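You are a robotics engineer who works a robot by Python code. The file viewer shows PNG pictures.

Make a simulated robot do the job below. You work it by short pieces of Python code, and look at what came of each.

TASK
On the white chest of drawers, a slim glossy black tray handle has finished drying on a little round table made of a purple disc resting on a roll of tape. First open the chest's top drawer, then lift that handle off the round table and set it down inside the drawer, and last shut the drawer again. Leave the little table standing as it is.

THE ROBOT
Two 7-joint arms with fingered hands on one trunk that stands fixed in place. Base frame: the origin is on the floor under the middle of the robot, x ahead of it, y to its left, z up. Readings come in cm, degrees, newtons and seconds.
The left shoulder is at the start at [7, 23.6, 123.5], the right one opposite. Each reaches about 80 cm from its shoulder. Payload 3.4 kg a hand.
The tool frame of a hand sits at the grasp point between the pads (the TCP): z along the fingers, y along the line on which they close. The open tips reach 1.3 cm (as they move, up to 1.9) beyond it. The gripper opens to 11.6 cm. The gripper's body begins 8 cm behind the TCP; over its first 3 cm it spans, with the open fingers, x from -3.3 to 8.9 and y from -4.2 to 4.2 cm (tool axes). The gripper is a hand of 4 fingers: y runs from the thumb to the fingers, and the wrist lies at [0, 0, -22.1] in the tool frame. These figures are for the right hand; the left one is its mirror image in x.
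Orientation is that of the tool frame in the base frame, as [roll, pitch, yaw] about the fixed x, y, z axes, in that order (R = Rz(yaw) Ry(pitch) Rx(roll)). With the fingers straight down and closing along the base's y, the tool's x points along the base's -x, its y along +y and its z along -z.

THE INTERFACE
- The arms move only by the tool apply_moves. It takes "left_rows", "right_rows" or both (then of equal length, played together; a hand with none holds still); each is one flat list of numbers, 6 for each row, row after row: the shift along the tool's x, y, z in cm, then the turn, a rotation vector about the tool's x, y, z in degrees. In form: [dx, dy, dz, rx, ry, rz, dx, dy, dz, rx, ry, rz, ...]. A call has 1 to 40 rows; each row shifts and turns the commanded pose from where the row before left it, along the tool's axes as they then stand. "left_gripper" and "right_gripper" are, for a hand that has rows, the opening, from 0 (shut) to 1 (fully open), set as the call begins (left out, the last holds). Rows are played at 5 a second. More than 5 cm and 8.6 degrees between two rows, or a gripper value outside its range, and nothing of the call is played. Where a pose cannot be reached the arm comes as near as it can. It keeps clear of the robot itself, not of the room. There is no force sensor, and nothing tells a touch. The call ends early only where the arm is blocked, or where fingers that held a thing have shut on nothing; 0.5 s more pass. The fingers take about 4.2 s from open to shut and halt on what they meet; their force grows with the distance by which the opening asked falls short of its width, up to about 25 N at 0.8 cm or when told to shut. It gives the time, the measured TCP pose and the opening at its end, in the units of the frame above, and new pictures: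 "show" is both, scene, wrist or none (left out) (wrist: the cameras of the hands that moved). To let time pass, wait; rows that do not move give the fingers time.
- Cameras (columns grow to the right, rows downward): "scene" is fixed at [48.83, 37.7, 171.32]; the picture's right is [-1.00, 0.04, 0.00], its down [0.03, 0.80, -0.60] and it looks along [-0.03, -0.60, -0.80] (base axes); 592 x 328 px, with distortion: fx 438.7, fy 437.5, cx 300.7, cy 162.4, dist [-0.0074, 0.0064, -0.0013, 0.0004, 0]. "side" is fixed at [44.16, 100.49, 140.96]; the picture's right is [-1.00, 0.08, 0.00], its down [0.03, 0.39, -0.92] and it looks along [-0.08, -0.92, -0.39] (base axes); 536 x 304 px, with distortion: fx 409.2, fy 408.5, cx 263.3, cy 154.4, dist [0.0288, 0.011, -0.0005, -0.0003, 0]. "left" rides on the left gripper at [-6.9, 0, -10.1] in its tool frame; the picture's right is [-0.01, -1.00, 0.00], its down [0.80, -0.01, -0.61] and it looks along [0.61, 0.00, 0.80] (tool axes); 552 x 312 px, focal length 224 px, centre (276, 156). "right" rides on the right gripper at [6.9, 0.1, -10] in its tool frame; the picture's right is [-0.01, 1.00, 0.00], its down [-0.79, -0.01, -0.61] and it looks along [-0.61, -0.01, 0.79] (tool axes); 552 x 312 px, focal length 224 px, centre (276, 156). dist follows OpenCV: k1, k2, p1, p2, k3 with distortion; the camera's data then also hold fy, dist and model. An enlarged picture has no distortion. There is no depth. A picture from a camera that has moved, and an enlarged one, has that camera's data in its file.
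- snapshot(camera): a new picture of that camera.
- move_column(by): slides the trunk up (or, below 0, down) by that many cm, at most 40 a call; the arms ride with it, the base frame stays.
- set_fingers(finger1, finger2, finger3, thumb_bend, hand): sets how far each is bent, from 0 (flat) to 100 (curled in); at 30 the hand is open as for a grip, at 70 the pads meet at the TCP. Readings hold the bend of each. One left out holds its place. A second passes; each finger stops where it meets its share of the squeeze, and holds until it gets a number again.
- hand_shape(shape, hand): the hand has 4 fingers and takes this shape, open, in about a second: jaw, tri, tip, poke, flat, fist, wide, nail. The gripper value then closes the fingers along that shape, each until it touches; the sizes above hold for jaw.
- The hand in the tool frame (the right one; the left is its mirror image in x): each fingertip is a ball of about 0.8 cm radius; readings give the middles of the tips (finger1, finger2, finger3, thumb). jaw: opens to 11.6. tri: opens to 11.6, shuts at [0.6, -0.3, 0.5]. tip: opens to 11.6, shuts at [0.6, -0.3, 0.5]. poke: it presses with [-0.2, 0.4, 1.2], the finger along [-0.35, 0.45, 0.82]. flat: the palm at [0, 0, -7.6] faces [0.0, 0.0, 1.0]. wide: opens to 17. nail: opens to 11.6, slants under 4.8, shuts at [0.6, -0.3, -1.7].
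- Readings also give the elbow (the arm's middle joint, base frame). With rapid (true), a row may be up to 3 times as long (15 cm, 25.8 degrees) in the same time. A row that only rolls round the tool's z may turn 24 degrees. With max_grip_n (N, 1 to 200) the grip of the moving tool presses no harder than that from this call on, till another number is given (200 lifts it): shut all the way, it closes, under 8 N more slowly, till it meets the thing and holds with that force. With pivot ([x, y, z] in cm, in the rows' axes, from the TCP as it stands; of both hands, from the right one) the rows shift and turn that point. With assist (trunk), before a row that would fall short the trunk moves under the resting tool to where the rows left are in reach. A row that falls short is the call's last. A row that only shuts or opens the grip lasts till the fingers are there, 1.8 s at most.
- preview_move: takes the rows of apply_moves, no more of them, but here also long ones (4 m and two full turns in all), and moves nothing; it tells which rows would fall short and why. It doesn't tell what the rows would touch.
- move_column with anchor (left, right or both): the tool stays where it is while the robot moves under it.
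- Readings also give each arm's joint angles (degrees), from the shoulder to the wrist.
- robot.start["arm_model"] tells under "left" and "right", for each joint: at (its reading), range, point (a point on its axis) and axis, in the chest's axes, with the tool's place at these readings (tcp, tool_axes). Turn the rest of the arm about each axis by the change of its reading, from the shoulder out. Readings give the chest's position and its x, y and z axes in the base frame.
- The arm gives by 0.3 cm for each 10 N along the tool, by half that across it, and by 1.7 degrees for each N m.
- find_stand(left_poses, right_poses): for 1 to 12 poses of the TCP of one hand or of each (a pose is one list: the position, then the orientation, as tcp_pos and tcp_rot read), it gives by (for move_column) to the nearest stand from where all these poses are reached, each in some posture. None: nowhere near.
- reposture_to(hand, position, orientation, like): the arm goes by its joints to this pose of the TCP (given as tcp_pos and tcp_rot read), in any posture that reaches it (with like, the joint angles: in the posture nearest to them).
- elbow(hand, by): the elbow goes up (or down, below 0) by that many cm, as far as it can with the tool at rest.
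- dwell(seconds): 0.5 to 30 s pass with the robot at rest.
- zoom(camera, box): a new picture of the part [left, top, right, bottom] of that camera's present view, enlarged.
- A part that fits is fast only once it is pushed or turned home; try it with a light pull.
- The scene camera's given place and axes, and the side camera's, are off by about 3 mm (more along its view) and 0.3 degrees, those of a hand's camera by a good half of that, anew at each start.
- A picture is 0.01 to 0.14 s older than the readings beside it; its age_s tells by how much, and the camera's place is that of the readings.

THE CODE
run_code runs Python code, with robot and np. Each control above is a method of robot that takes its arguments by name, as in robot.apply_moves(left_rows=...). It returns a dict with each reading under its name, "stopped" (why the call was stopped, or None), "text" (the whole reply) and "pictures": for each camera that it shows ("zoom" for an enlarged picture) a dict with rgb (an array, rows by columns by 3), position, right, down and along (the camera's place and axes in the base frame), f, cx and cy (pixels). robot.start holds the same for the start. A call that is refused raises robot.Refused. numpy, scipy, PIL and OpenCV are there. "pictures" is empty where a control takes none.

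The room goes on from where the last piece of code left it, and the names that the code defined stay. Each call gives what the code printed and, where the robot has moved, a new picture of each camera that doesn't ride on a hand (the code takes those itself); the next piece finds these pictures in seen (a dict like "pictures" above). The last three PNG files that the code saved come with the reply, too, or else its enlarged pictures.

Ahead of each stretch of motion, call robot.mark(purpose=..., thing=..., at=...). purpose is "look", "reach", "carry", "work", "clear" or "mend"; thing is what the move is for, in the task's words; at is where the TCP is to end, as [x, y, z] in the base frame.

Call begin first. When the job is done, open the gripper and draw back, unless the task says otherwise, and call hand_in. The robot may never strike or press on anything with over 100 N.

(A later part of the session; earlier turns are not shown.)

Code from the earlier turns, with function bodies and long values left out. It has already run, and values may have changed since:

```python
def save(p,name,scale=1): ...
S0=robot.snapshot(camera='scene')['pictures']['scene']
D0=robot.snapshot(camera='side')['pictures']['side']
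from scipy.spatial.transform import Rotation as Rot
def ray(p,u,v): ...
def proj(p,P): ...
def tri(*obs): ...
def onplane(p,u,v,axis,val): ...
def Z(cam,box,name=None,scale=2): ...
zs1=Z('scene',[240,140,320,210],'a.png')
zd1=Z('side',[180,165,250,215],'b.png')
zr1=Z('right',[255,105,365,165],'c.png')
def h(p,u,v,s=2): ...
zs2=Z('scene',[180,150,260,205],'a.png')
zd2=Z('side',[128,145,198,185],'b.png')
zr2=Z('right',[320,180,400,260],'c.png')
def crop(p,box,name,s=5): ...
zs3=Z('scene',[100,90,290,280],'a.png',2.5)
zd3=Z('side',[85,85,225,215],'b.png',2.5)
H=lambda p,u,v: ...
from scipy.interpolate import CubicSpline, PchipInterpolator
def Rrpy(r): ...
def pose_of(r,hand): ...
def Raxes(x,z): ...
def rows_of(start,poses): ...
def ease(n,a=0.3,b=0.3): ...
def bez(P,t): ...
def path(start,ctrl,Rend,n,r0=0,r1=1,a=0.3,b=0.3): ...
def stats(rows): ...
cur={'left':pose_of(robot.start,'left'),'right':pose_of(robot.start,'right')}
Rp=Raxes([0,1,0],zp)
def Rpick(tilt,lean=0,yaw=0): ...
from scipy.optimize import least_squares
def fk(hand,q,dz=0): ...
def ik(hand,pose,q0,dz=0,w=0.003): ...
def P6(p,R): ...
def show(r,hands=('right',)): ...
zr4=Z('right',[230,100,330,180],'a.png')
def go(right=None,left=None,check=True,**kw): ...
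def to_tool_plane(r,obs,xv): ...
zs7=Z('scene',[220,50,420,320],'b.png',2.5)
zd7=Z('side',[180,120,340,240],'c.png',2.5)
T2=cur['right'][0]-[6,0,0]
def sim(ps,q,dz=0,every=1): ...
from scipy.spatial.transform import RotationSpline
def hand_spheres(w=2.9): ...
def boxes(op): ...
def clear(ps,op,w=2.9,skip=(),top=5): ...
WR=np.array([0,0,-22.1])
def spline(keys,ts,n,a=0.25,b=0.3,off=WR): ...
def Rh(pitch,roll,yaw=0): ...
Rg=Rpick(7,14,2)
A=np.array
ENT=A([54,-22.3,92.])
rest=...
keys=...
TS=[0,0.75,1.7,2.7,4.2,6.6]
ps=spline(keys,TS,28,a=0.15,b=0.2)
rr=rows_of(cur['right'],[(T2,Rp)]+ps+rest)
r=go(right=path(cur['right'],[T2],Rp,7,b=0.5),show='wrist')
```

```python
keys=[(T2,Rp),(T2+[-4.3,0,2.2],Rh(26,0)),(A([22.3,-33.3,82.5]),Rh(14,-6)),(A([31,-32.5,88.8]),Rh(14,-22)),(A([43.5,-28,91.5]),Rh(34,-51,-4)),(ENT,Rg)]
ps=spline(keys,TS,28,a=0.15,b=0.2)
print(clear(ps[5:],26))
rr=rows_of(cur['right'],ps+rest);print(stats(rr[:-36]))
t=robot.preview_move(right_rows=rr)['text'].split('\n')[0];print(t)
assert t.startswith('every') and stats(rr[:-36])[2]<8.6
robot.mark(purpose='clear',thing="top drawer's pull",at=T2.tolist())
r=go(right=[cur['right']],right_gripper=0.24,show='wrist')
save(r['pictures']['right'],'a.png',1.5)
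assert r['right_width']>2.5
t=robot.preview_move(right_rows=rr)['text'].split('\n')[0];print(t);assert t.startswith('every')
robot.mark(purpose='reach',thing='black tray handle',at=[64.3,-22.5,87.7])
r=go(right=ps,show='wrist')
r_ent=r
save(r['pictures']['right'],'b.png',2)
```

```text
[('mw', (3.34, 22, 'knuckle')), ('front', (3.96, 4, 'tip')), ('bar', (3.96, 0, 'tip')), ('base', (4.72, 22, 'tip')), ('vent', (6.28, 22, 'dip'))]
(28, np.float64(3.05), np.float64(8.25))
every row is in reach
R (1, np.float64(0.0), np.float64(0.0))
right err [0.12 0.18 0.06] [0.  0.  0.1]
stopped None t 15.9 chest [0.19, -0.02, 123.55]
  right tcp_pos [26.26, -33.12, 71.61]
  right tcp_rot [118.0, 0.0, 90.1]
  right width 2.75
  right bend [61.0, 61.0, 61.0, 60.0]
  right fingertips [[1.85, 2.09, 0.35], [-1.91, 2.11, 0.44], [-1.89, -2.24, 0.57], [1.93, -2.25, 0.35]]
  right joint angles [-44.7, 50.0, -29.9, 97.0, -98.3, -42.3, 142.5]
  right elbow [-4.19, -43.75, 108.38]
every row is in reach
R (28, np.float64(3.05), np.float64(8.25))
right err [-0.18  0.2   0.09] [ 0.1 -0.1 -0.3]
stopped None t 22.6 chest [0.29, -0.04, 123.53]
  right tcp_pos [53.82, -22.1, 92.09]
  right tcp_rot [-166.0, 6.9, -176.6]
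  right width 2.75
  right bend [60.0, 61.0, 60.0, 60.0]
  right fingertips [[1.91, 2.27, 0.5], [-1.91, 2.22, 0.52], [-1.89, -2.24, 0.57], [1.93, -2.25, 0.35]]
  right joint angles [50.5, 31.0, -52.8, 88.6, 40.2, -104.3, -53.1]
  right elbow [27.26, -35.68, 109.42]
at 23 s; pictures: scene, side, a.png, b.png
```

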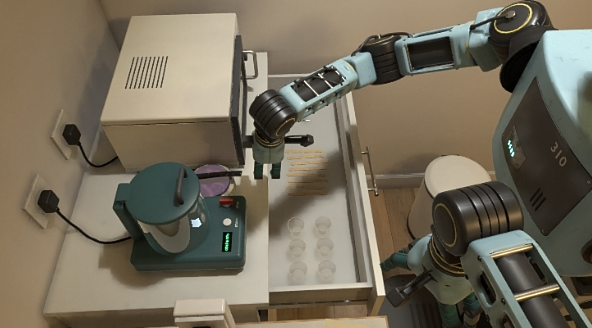

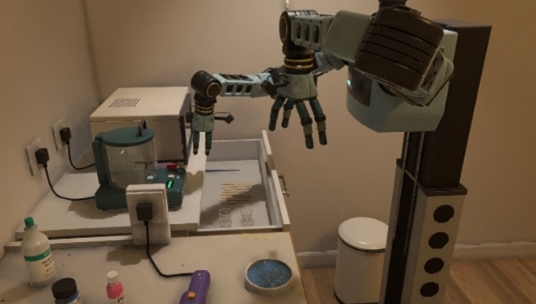

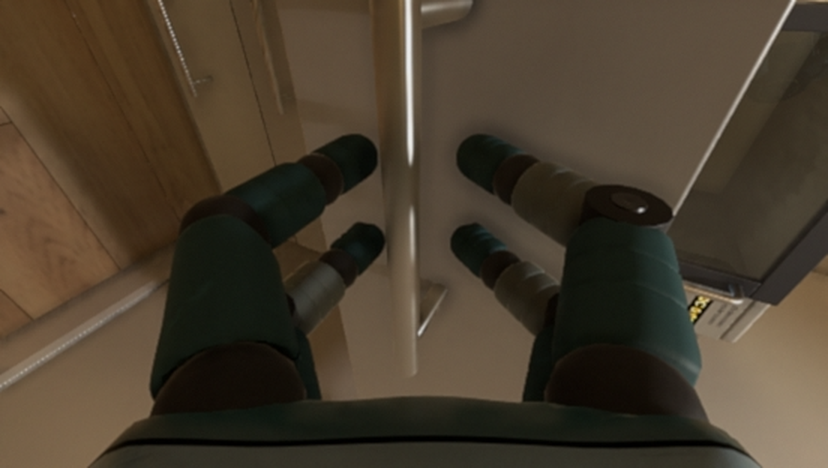

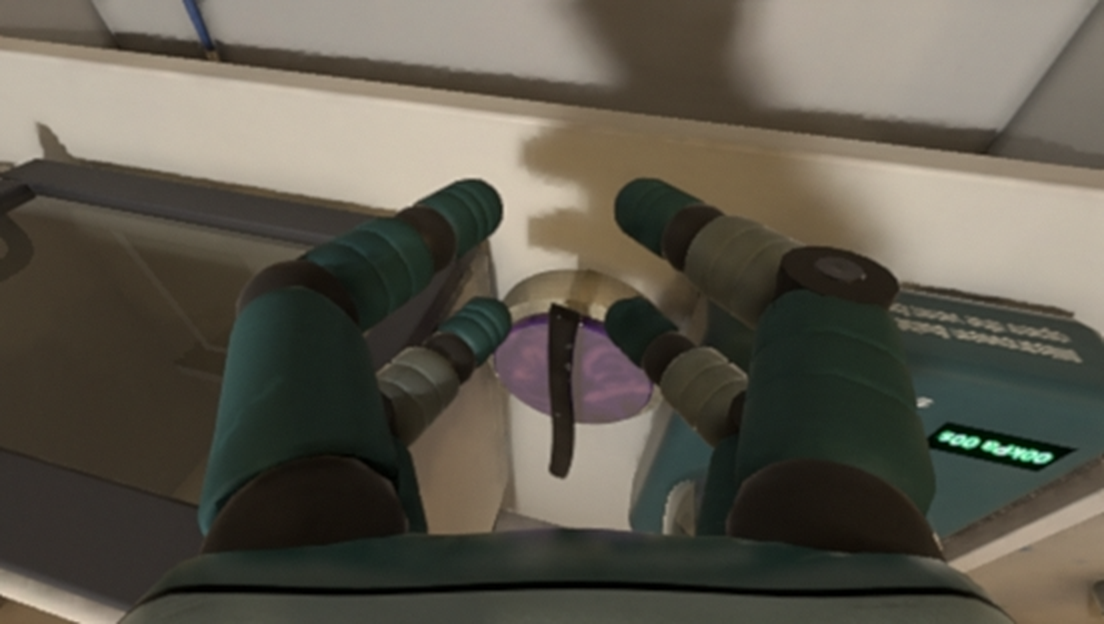

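```python
zr9=Z('right',[220,125,340,250],'a.png',2.5)
zr10=Z('right',[160,90,400,275],'b.png',2.5)
zs9=Z('scene',[205,145,295,195],'c.png',2.5)
zd9=Z('side',[160,125,230,170])
print({k:v for k,v in zr9.items() if k!='rgb'})
```

```text
{'position': array([ 45.73, -20.17, 100.74]), 'right': array([-0.0215,  0.9711, -0.2377]), 'down': array([0.7091, 0.1824, 0.6811]), 'along': array([ 0.7047, -0.1539, -0.6926]), 'f': 558.6, 'cx': 266.0, 'cy': 77.4, 'age_s': 0.044}
at 23 s; pictures: a.png, b.png, c.png
```

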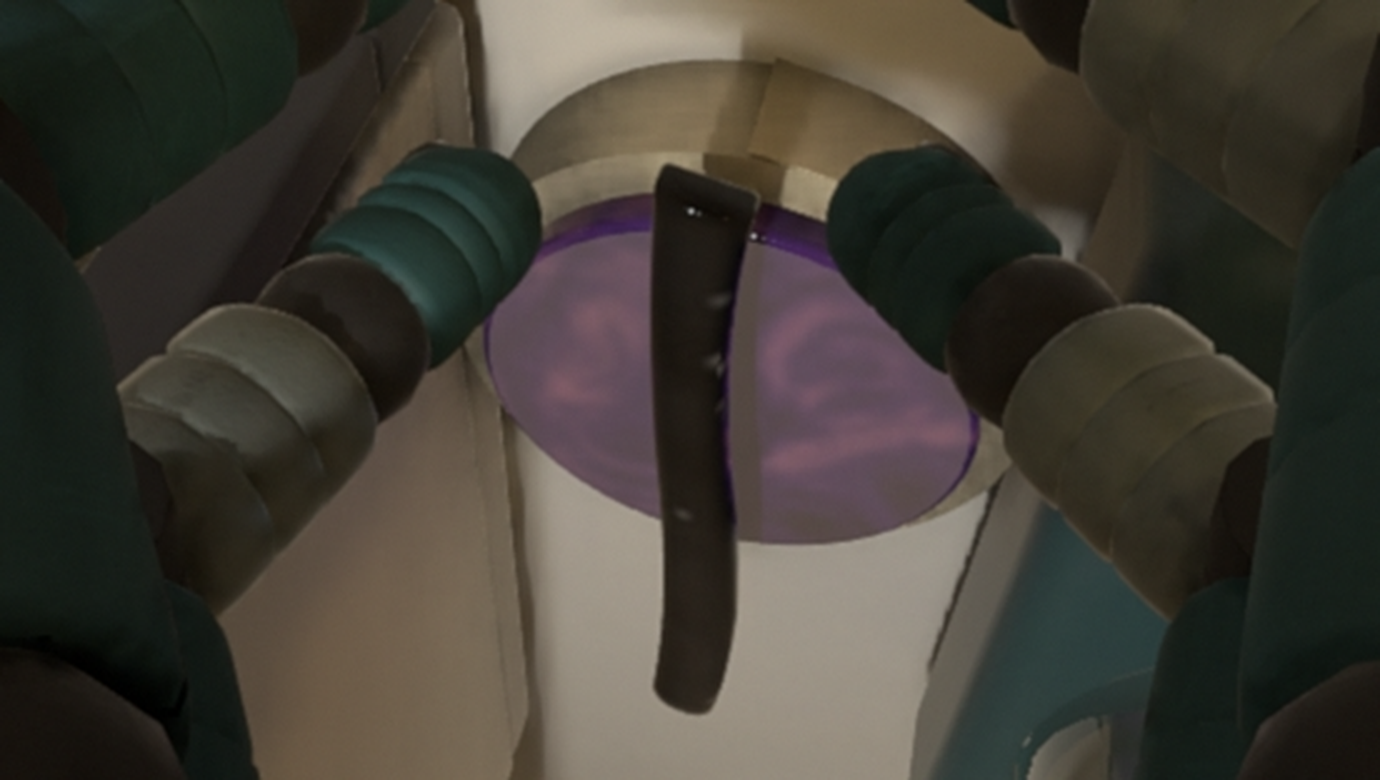

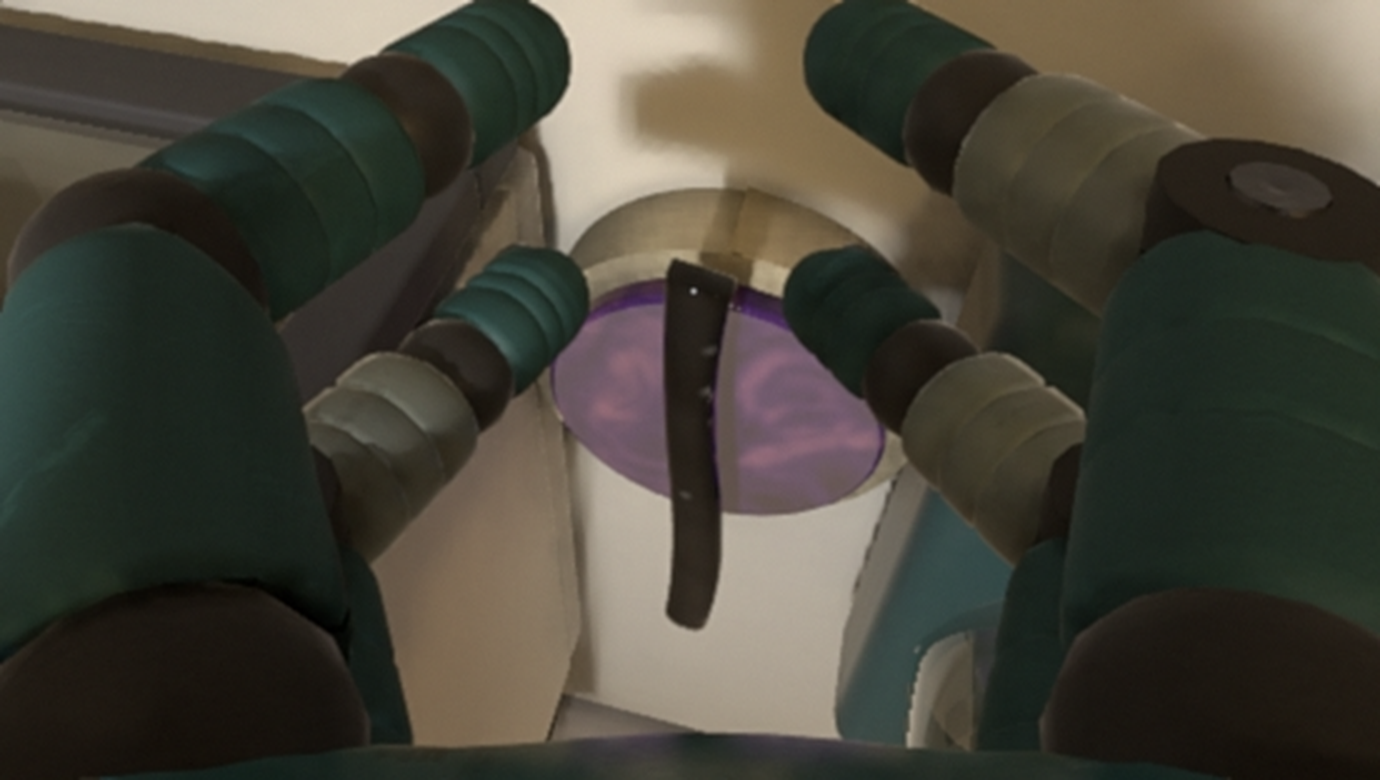

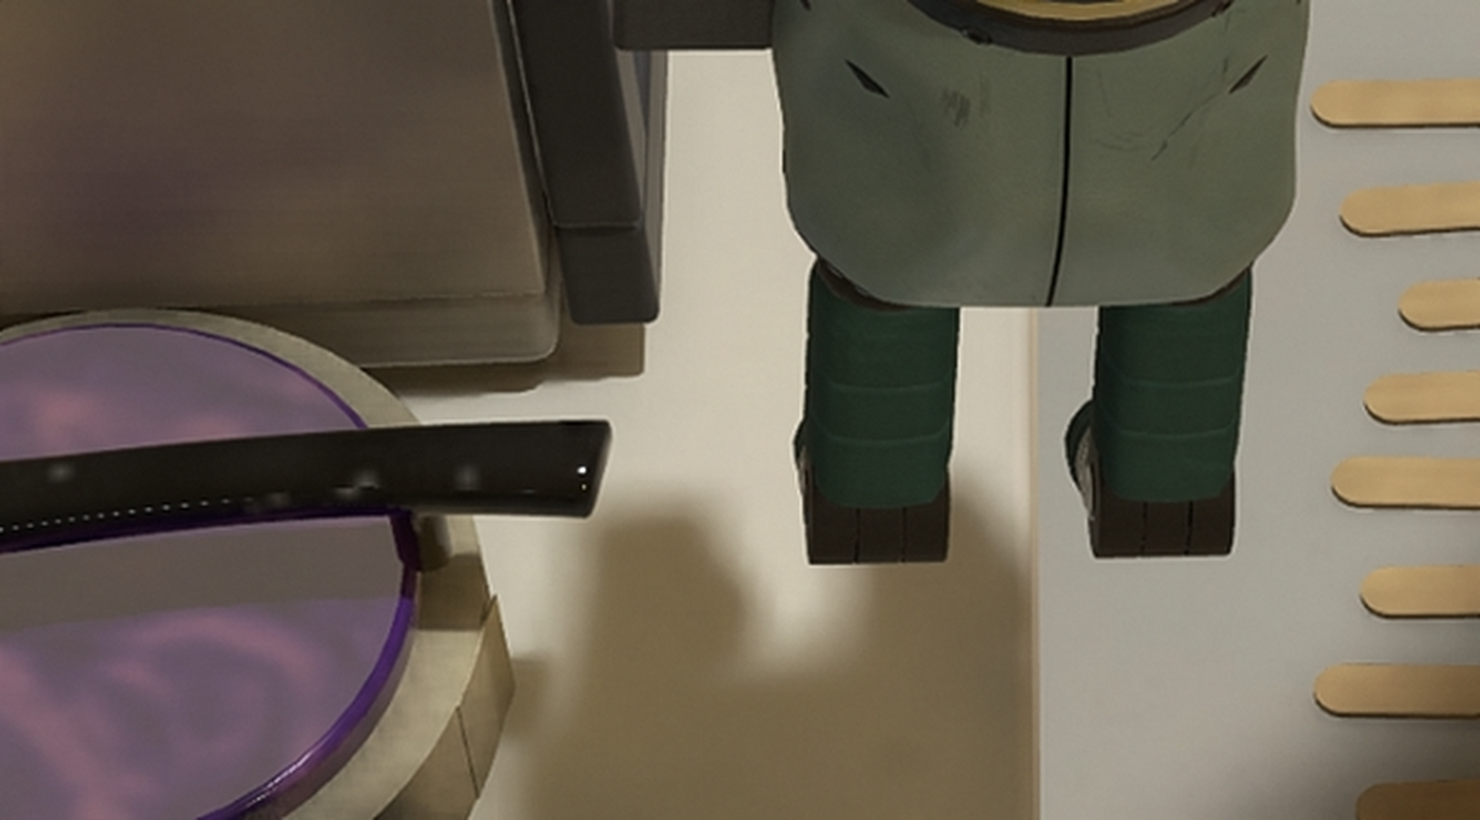

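```python
p,R=pose_of(r_ent,'right')
for t in ([-1.9,2.18,0.47],[-1.9,-2.18,0.47],[1.9,2.18,.47],[1.9,-2.18,.47]): print(t,proj(zr9,p+R.apply(t))*2.5+0.75,proj(zr10,p+R.apply(t))*2.5+.75,proj(zd9,p+R.apply(t))*2.5+.75)
print('near end',tri(h(zr2,629,200),H(zr9,708,195)),tri(h(zd2,860,238),H(zr9,708,195)),tri(h(zs2,846,282),H(zr9,708,195)))
print('far end',tri(h(zr2,520,535),H(zr9,686,695)),tri(h(zd2,115,270),H(zr9,686,695)))
for zz in (87.0,87.3):
    for (u1,u2,v) in [(653,745,250),(651,733,310),(654,727,380),(658,730,450),(663,736,520),(664,737,590),(660,731,650)]:
        a=onplane(*H(zr9,u1,v),2,zz);b=onplane(*H(zr9,u2,v),2,zz);print(zz,((a+b)/2).round(2),round(b[1]-a[1],2))
for u,v in [(461,20),(470,130),(503,430),(527,715)]: print('mw bottom edge',onplane(*H(zr9,u,v),2,83.0))
for u,v in [(402,65),(330,190),(275,265)]: print('mw front edge',onplane(*H(zr9,u,v),0,61.3))
for u,v in [(993,490),(930,665)]: print('base bottom edge',onplane(*H(zr9,u,v),2,82.3))
for u,v in [(1040,505),(950,705)]: print('base top edge',onplane(*H(zr9,u,v),2,87.3))
save(zd9,'a.png',2.5)
```

```text
[-1.9, 2.18, 0.47] [893.3018701 267.0678286] [827.73805187 328.19700772] [678.82739265 474.22081654]
[-1.9, -2.18, 0.47] [442.77696289 270.06937484] [523.35548835 330.22490524] [684.29866153 338.74378504]
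[1.9, 2.18, 0.47] [936.61355922 -94.62963234] [857.000192    83.82783164] [884.79582215 485.86523073]
[1.9, -2.18, 0.47] [393.53951666 -90.57661522] [490.08980234  86.5661214 ] [884.87261327 350.76283545]
near end (array([ 59.62, -22.63,  87.08]), [0.09, 0.09]) (array([ 59.51, -22.63,  87.45]), [0.29, 0.29]) (array([ 60.19, -22.87,  86.62]), [0.24, 0.24])
far end (array([ 74.4 , -22.37,  87.33]), [0.09, 0.09]) (array([ 75.07, -22.53,  87.24]), [0.31, 0.31])
87.0 [ 60.73 -22.7   87.  ] 1.37
87.0 [ 62.1  -22.76  87.  ] 1.28
87.0 [ 63.83 -22.72  87.  ] 1.21
87.0 [ 65.74 -22.6   87.  ] 1.25
87.0 [ 67.88 -22.42  87.  ] 1.35
87.0 [ 70.34 -22.3   87.  ] 1.44
87.0 [ 72.78 -22.31  87.  ] 1.48
87.3 [ 60.4  -22.65  87.3 ] 1.34
87.3 [ 61.74 -22.7   87.3 ] 1.25
87.3 [ 63.44 -22.67  87.3 ] 1.18
87.3 [ 65.31 -22.54  87.3 ] 1.23
87.3 [ 67.4  -22.36  87.3 ] 1.31
87.3 [ 69.8  -22.25  87.3 ] 1.4
87.3 [ 72.19 -22.26  87.3 ] 1.45
mw bottom edge [ 60.52 -27.79  83.  ]
mw bottom edge [ 63.07 -27.84  83.  ]
mw bottom edge [ 72.41 -27.79  83.  ]
mw bottom edge [ 87.25 -27.97  83.  ]
mw front edge [ 61.3  -28.74  83.53]
mw front edge [ 61.3  -28.7   86.71]
mw front edge [ 61.3  -28.85  88.4 ]
base bottom edge [ 71.67 -16.74  82.3 ]
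base bottom edge [ 79.84 -16.85  82.3 ]
base top edge [ 64.77 -16.9   87.3 ]
base top edge [ 71.95 -17.15  87.3 ]
at 23 s; pictures: a.png
```

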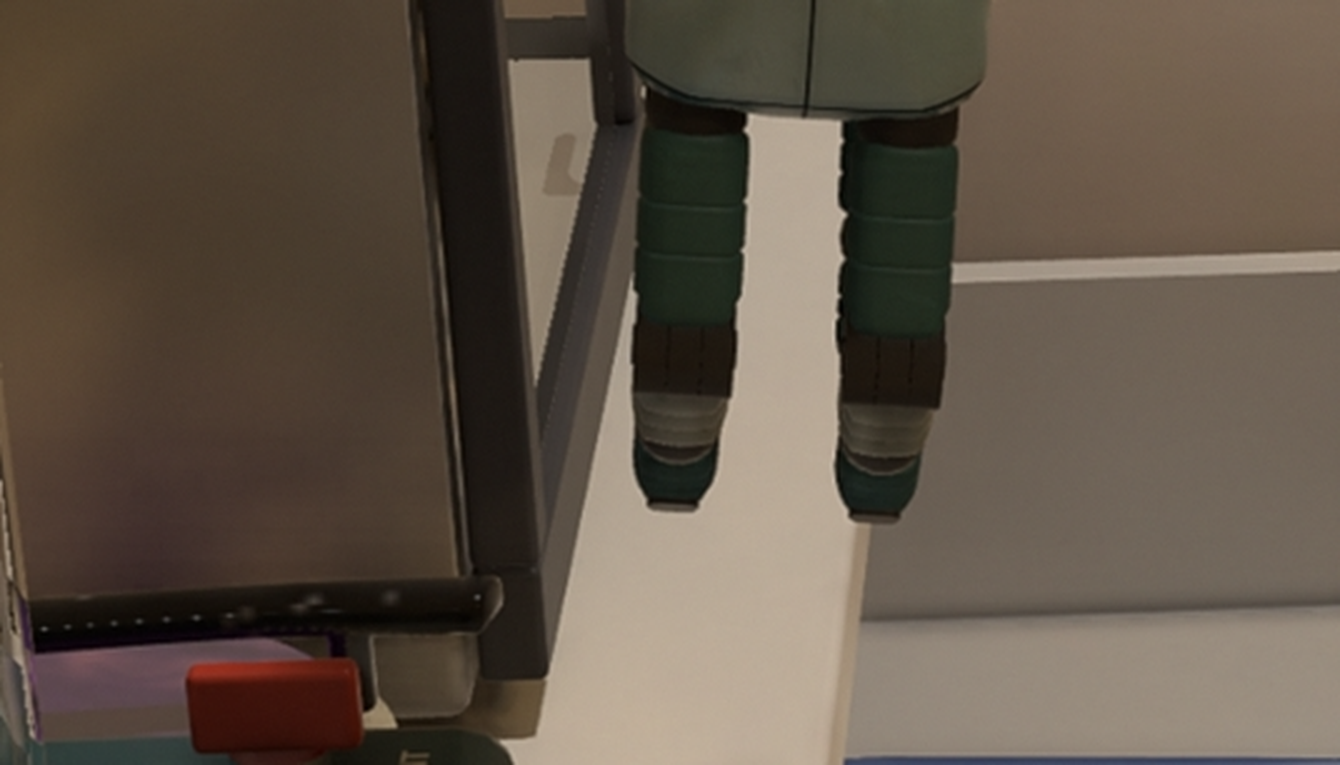

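```python
def camof(p):
    if np.allclose(p['position'],S0['position']): return 0
    if np.allclose(p['position'],D0['position']): return 1
    return 2
def corr(p,x):
    c=x[6*camof(p):6*camof(p)+6]
    M=np.c_[p['right'],p['down'],p['along']]
    M2=M@Rot.from_rotvec(c[3:],degrees=True).as_matrix()
    q=dict(p);q['position']=p['position']+M@c[:3];q['right'],q['down'],q['along']=M2.T
    return q
feats={
'pull-':[h(zs1,580,96),h(zd1,534,150),h(zr1,163,221),h(zr4,523,468)],
'pull+':[h(zs1,591,555),h(zd1,518,411),h(zr1,915,218)],
'post+':[h(zd1,387,383),h(zr1,795,357)],
'post-':[h(zd1,408,184),h(zr1,250,358),h(zr4,640,215)],
'mwcorner':[h(zs2,890,174),h(zd2,912,303),h(zr2,370,71)],
'near':[h(zs2,847,282),h(zd2,861,238),h(zr2,629,200),H(zr9,708,195)],
'far':[h(zd2,115,270),h(zr2,520,535),H(zr9,686,695)],
'farleg':[h(zd2,281,356),h(zr2,520,412)],
'nearleg':[h(zs2,722,343),h(zr2,577,203)],
'tab top':[H(zs9,496,596),H(zr9,750,152),h(zr2,588,158)],
'tab bot':[H(zs9,515,688),H(zr9,778,59),h(zr2,563,95)],
'brush':[H(zs7,652,214),H(zd7,454,322)],
'stick1':[H(zs7,686,308),H(zd7,503,408)],
'stick8':[H(zs7,699,437),H(zd7,513,531)],
'floorc':[H(zs7,730,144),H(zd7,582,256)],
'ftf':[H(zs7,760,28),H(zd7,620,68)],
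'ftn':[H(zs7,853,748),H(zd7,724,667)],
'ventL':[h(zs2,583,592),h(zd2,589,294)],
'seamb':[H(zs3,341,153),H(zd3,289,216)],
'seamf':[H(zs3,890,133),H(zd3,808,201)],
'mwbody':[h(zs2,812,197),h(zd2,838,335),H(zr9,458,12)],
}
p,R=pose_of(r_ent,'right');pL,RL=pose_of(robot.start,'left')
known=[(p+R.apply([-1.9,2.18,.47]),H(zr9,910,229),0.12),(p+R.apply([-1.9,-2.18,.47]),H(zr9,459,228),0.12),
 (p+R.apply([1.9,2.18,.47]),H(zr10,871,61),0.12),(p+R.apply([1.9,-2.18,.47]),H(zr10,504,61),0.12),
 (p+R.apply([-1.9,2.18,.47]),H(zd9,675,468),0.1),(p+R.apply([1.9,2.18,.47]),H(zd9,877,479),0.1),
 (pL+RL.apply([-1.9,6.6,.5]),h(zs1,695,478),0.15),(pL+RL.apply([1.9,6.6,.5]),h(zs1,903,469),0.15),
 (pL+RL.apply([-1.9,6.6,.5]),H(zd3,1016,159),0.15),(pL+RL.apply([1.9,6.6,.5]),H(zd3,1101,156),0.15)]
def ba(feats,known):
    names=list(feats);X0=np.array([tri(*feats[n])[0] for n in names])
    def res(x):
        o=[x[:18]/np.array([.3,.3,.6,.3,.3,.3]*2+[.17,.17,.3,.17,.17,.17])]
        X=x[18:].reshape(-1,3)
        for n,P in zip(names,X):
            for pc,u,v in feats[n]:
                q=corr(pc,x);d=(P-q['position'])@q['along'];o.append((proj(q,P)-[u,v])*d/q['f']/0.07)
        for P,(pc,u,v),s in known:
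            q=corr(pc,x);d=(P-q['position'])@q['along'];o.append((proj(q,P)-[u,v])*d/q['f']/s)
        return np.concatenate(o)
    s=least_squares(res,np.r_[np.zeros(18),X0.ravel()],loss='soft_l1')
    print(s.x[:18].reshape(3,6).round(2),'rms',np.sqrt((s.fun**2).mean()).round(2), s.fun[-2*len(known):].round(1))
    for n,P in zip(names,s.x[18:].reshape(-1,3)): print(n,P.round(2))
    return s.x[:18]
CX=ba(feats,known)
C=lambda o:(corr(o[0],CX),o[1],o[2])
for zz in (87.25,):
    for (u1,u2,v) in [(653,745,250),(651,733,310),(654,727,380),(658,730,450),(663,736,520),(664,737,590),(660,731,650)]:
        a=onplane(*C(H(zr9,u1,v)),2,zz);b=onplane(*C(H(zr9,u2,v)),2,zz);print(zz,((a+b)/2).round(2),round(b[1]-a[1],2))
for u,v1,v2,y in [(800,214,264,-22.75),(700,219,266,-22.8),(600,225,271,-22.7),(500,231,277,-22.55),(200,243,295,-22.4)]:
    print(onplane(*C(h(zd2,u,(v1+v2)/2)),1,y))
```

```text
[[-0.09 -0.13  0.06 -0.05  0.37  0.1 ]
 [ 0.15 -0.01  0.42 -0.13 -0.06  0.01]
 [-0.11  0.36 -0.04  0.1   0.02 -0.22]] rms 0.53 [-0.6  0.3 -0.4  0.5 -0.5 -0.4 -0.4 -0.3 -0.  -1.5  0.8 -1.4 -0.4 -0.2
 -0.1 -0.1  0.1  0.5  0.5  0.7]
pull- [ 51.1  -41.85  71.6 ]
pull+ [ 51.08 -25.    71.7 ]
post+ [ 54.87 -27.09  71.6 ]
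post- [ 54.92 -39.84  71.52]
mwcorner [ 59.33 -28.31  83.32]
near [ 59.64 -22.67  87.39]
far [ 75.   -22.34  87.32]
farleg [ 71.84 -22.3   85.25]
nearleg [ 62.33 -22.78  85.28]
tab top [ 61.39 -22.49  84.54]
tab bot [ 61.37 -22.45  82.2 ]
brush [ 47.06 -57.59  66.99]
stick1 [ 44.05 -44.76  67.  ]
stick8 [ 43.66 -29.39  67.02]
floorc [ 38.11 -67.51  67.11]
ftf [ 35.03 -72.2   79.34]
ftn [34.91  5.05 79.56]
ventL [ 63.84 -13.88  90.19]
seamb [ 88.82 -28.25  99.56]
seamf [ 61.06 -28.31  99.64]
mwbody [ 61.   -28.14  82.72]
87.25 [ 60.96 -22.74  87.25] 1.38
87.25 [ 62.32 -22.79  87.25] 1.28
87.25 [ 64.05 -22.75  87.25] 1.2
87.25 [ 65.96 -22.62  87.25] 1.25
87.25 [ 68.09 -22.43  87.25] 1.34
87.25 [ 70.53 -22.3   87.25] 1.43
87.25 [ 72.96 -22.31  87.25] 1.48
[ 60.9  -22.75  87.37]
[ 63.   -22.8   87.34]
[ 65.08 -22.7   87.33]
[ 67.13 -22.55  87.34]
[ 73.31 -22.4   87.28]
at 23 s; pictures: none, as the robot has not moved
```

```python
Rg=Rpick(7,14,1.3)
HC=A([64.3,-22.70,87.35])
GP=HC-Rg.apply([0,0,0.45]);print(GP,Rg.as_euler('xyz',degrees=True))
bias=A([-0.1,0.16,0.05])
HOV=GP-Rg.apply([0,0,1.2])-bias
ps=path(cur['right'],[[62.5,-22.1,92],HOV],Rg,11,b=0.5)
print(clear(ps,26,w=2.75))
robot.mark(purpose='reach',thing='black tray handle',at=GP.round(2).tolist())
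r=go(right=ps,show='wrist');r_hov=r
save(r['pictures']['right'],'a.png',2)
zr11=Z('right',[200,30,360,230],'b.png',2.5)
zd11=Z('side',[128,140,198,180],'c.png',2)
```

```text
[ 64.24272147 -22.59321862  87.78337848] [-165.89904206    6.79107564 -176.99857078]
[('mw', (0.75, 10, 'knuckle')), ('jar', (1.07, 9, 'body')), ('base', (1.8, 10, 'dip')), ('vent', (1.84, 10, 'knuckle')), ('top', (4.85, 10, 'tip'))]
R (11, np.float64(1.42), np.float64(0.09))
right err [ 0.1   0.17 -0.04] [ 0.2 -0.1 -0.1]
stopped None t 25.1 chest [0.34, -0.01, 123.53]
  right tcp_pos [64.29, -22.3, 88.85]
  right tcp_rot [-166.1, 6.9, -177.1]
  right width 2.75
  right bend [60.0, 61.0, 60.0, 60.0]
  right fingertips [[1.91, 2.27, 0.5], [-1.91, 2.22, 0.52], [-1.89, -2.24, 0.57], [1.93, -2.25, 0.35]]
  right joint angles [64.2, 11.3, -55.4, 41.0, 36.7, -86.4, -68.9]
  right elbow [32.31, -26.76, 113.2]
at 25 s; pictures: scene, side, a.png, b.png, c.png
```

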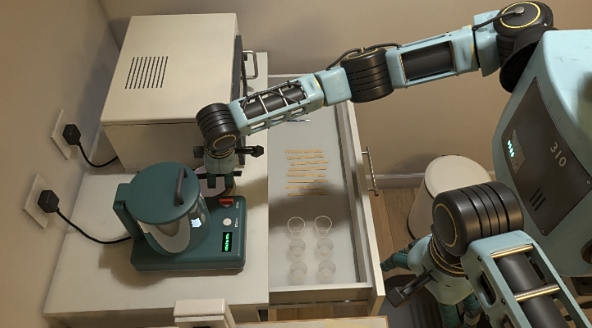

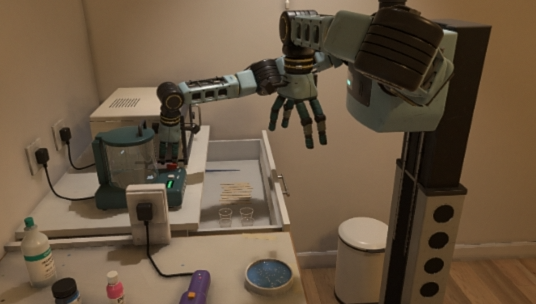

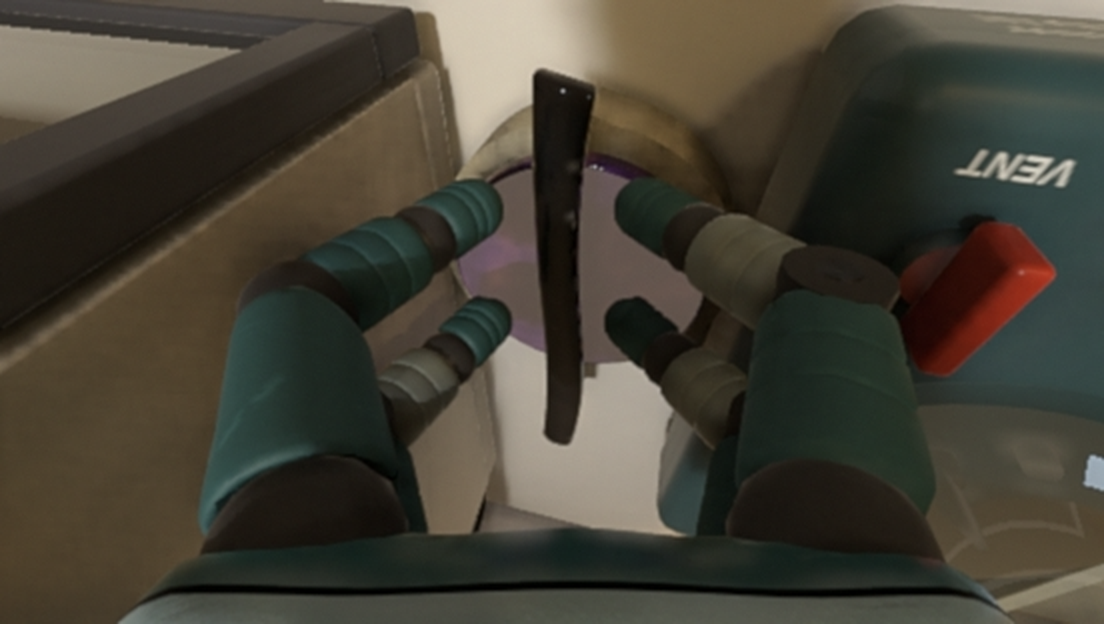

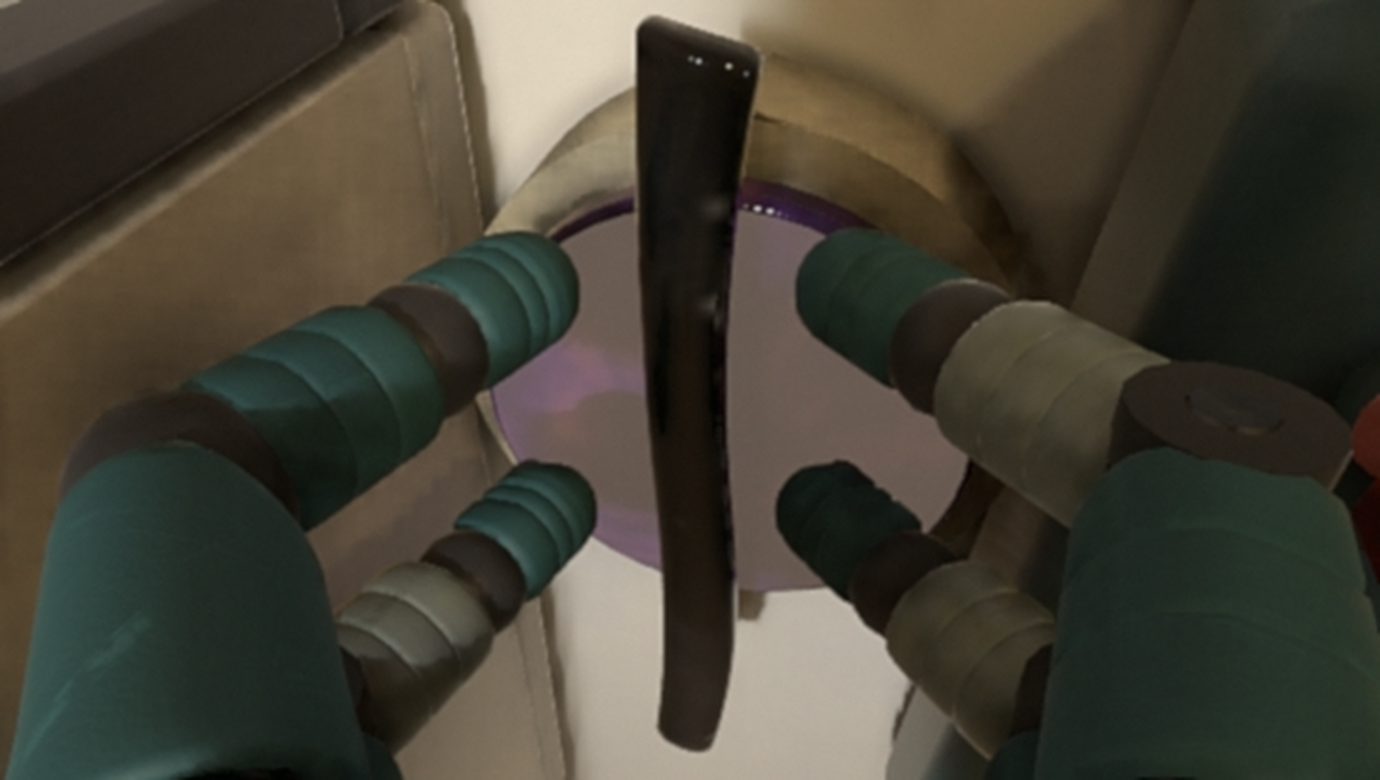

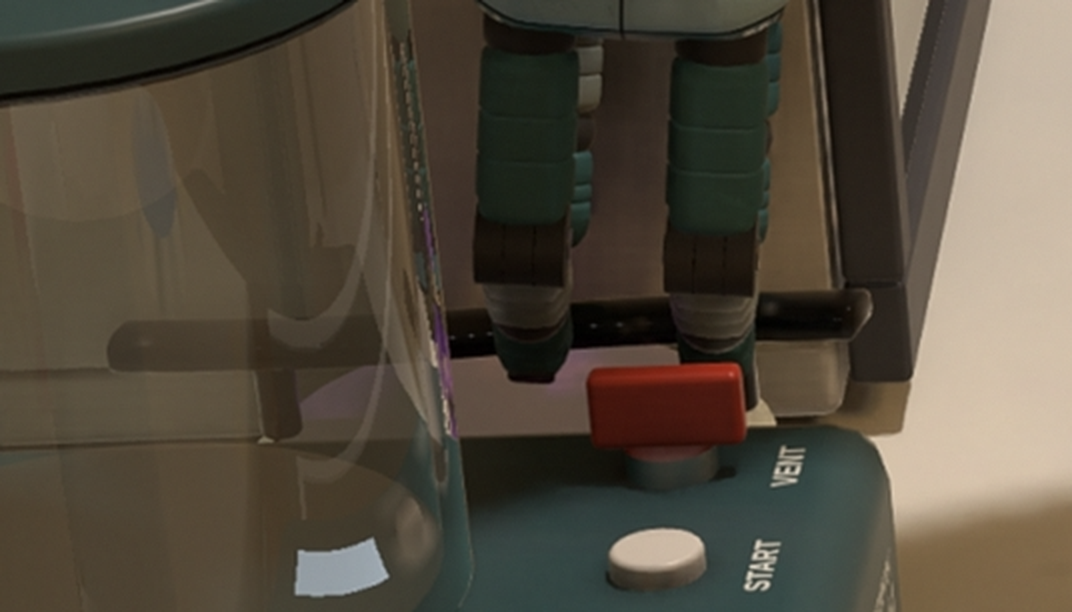

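```python
print(tri(C(H(zr9,708,195)),C(H(zr11,700,40))),tri(C(H(zr9,686,695)),C(H(zr11,687,733))))
T=cur['right'][0]+Rg.apply([0,0,1.15])
r=go(right=path(cur['right'],[T],Rg,4),max_grip_n=7,show='wrist')
zr12=Z('right',[200,30,360,230],'a.png',2)
r=go(right=[cur['right']],right_gripper=0.0,max_grip_n=7,show='wrist');r_grip=r
zr13=Z('right',[200,30,360,230],'b.png',2)
zd13=Z('side',[128,140,198,180],'c.png',2)
```

```text
(array([ 59.89, -22.7 ,  87.16]), [0.04, 0.04]) (array([ 76.39, -22.56,  86.63]), [0.04, 0.04])
R (4, np.float64(0.37), np.float64(0.0))
right err [-0.03  0.08  0.01] [ 0.1 -0.1 -0.1]
stopped None t 27.0 chest [0.34, 0.0, 123.53]
  right tcp_pos [64.31, -22.66, 87.79]
  right tcp_rot [-166.0, 6.9, -177.1]
  right width 2.75
  right bend [60.0, 61.0, 60.0, 60.0]
  right fingertips [[1.91, 2.27, 0.5], [-1.91, 2.22, 0.52], [-1.89, -2.24, 0.57], [1.93, -2.25, 0.35]]
  right joint angles [63.9, 10.6, -55.5, 38.6, 36.4, -84.4, -69.6]
  right elbow [32.14, -26.32, 113.07]
R (1, np.float64(0.0), np.float64(0.0))
right err [-0.03  0.08 -0.  ] [ 0.1 -0.1  0.1]
stopped None t 28.5 chest [0.34, -0.01, 123.53]
  right tcp_pos [64.31, -22.66, 87.78]
  right tcp_rot [-166.0, 6.9, -176.9]
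  right width 0.99
  right bend [67.0, 67.0, 68.0, 66.0]
  right fingertips [[1.86, 1.22, 0.54], [-1.9, 1.28, 0.47], [-1.91, -1.06, 0.52], [1.87, -1.21, 0.3]]
  right joint angles [63.9, 10.7, -55.5, 38.7, 36.4, -84.4, -69.6]
  right elbow [32.32, -26.4, 113.15]
at 29 s; pictures: scene, side, a.png, b.png, c.png
```

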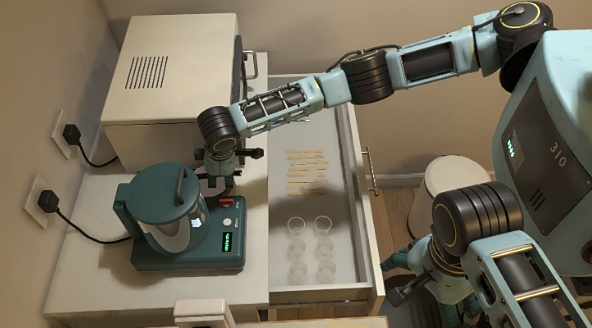

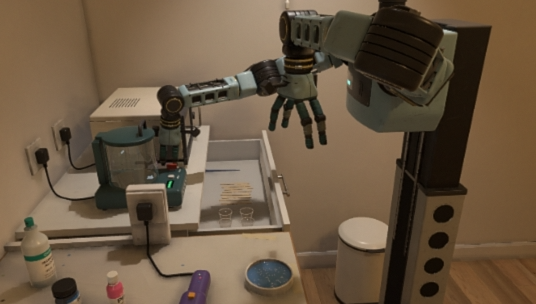

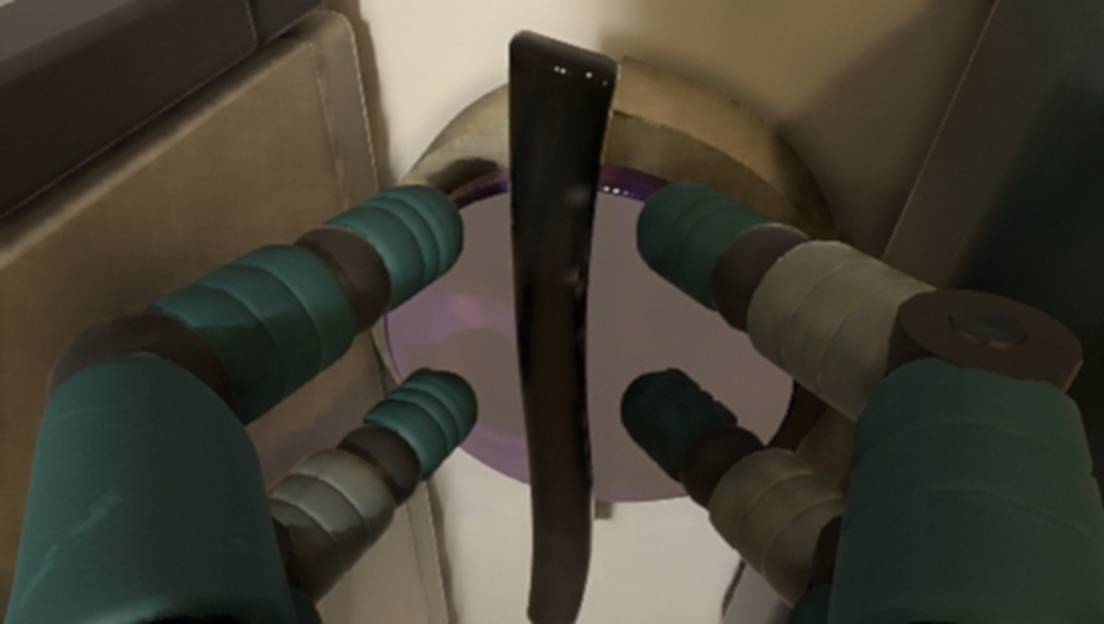

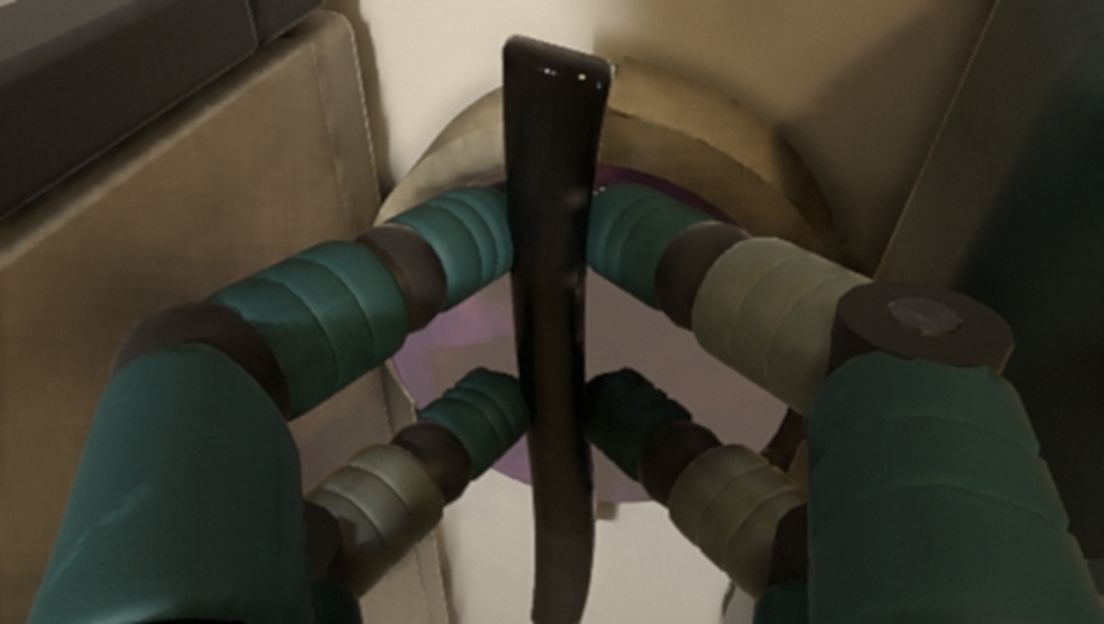

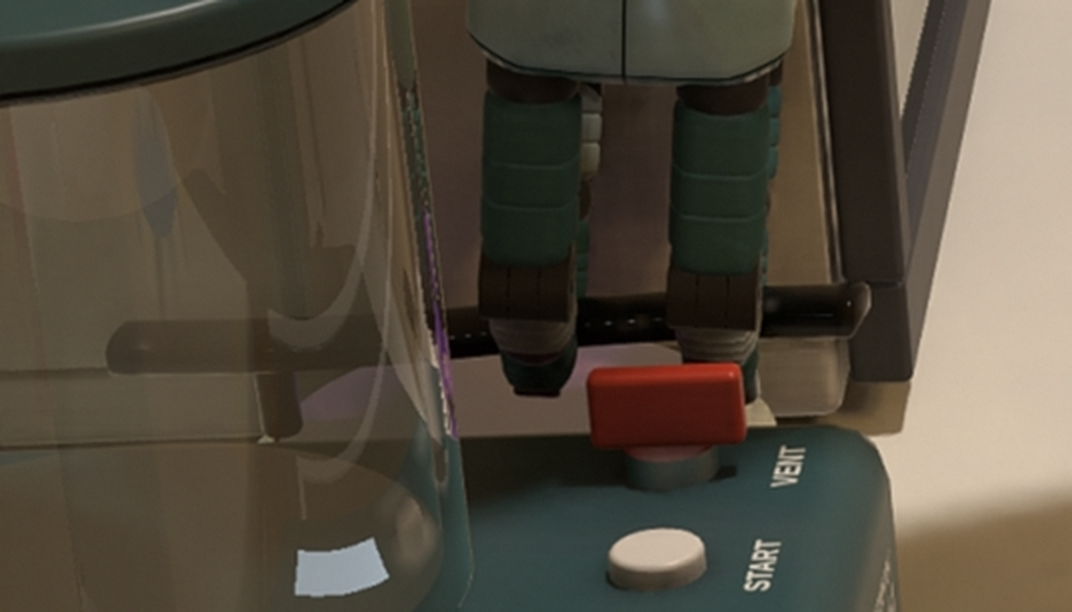

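```python
robot.mark(purpose='carry',thing='black tray handle',at=[44,-51.3,69.5])
T=cur['right'][0]+[0,0.15,2.8]
r=go(right=path(cur['right'],[T],Rg,5),show='wrist');r_lift=r
zr14=Z('right',[200,30,360,230],'b.png',2)
zd14=Z('side',[128,140,198,180],'c.png',2)
```

```text
R (5, np.float64(0.72), np.float64(0.0))
right err [-0.11  0.14 -0.  ] [ 0.2 -0.1 -0.1]
stopped None t 29.9 chest [0.34, -0.01, 123.53]
  right tcp_pos [64.23, -22.45, 90.58]
  right tcp_rot [-166.1, 6.9, -177.1]
  right width 1.0
  right bend [67.0, 67.0, 68.0, 66.0]
  right fingertips [[1.88, 1.21, 0.39], [-1.9, 1.28, 0.47], [-1.91, -1.06, 0.52], [1.87, -1.21, 0.3]]
  right joint angles [64.8, 12.6, -54.7, 44.0, 36.9, -89.0, -68.7]
  right elbow [32.37, -27.22, 113.63]
at 30 s; pictures: scene, side, b.png, c.png
```

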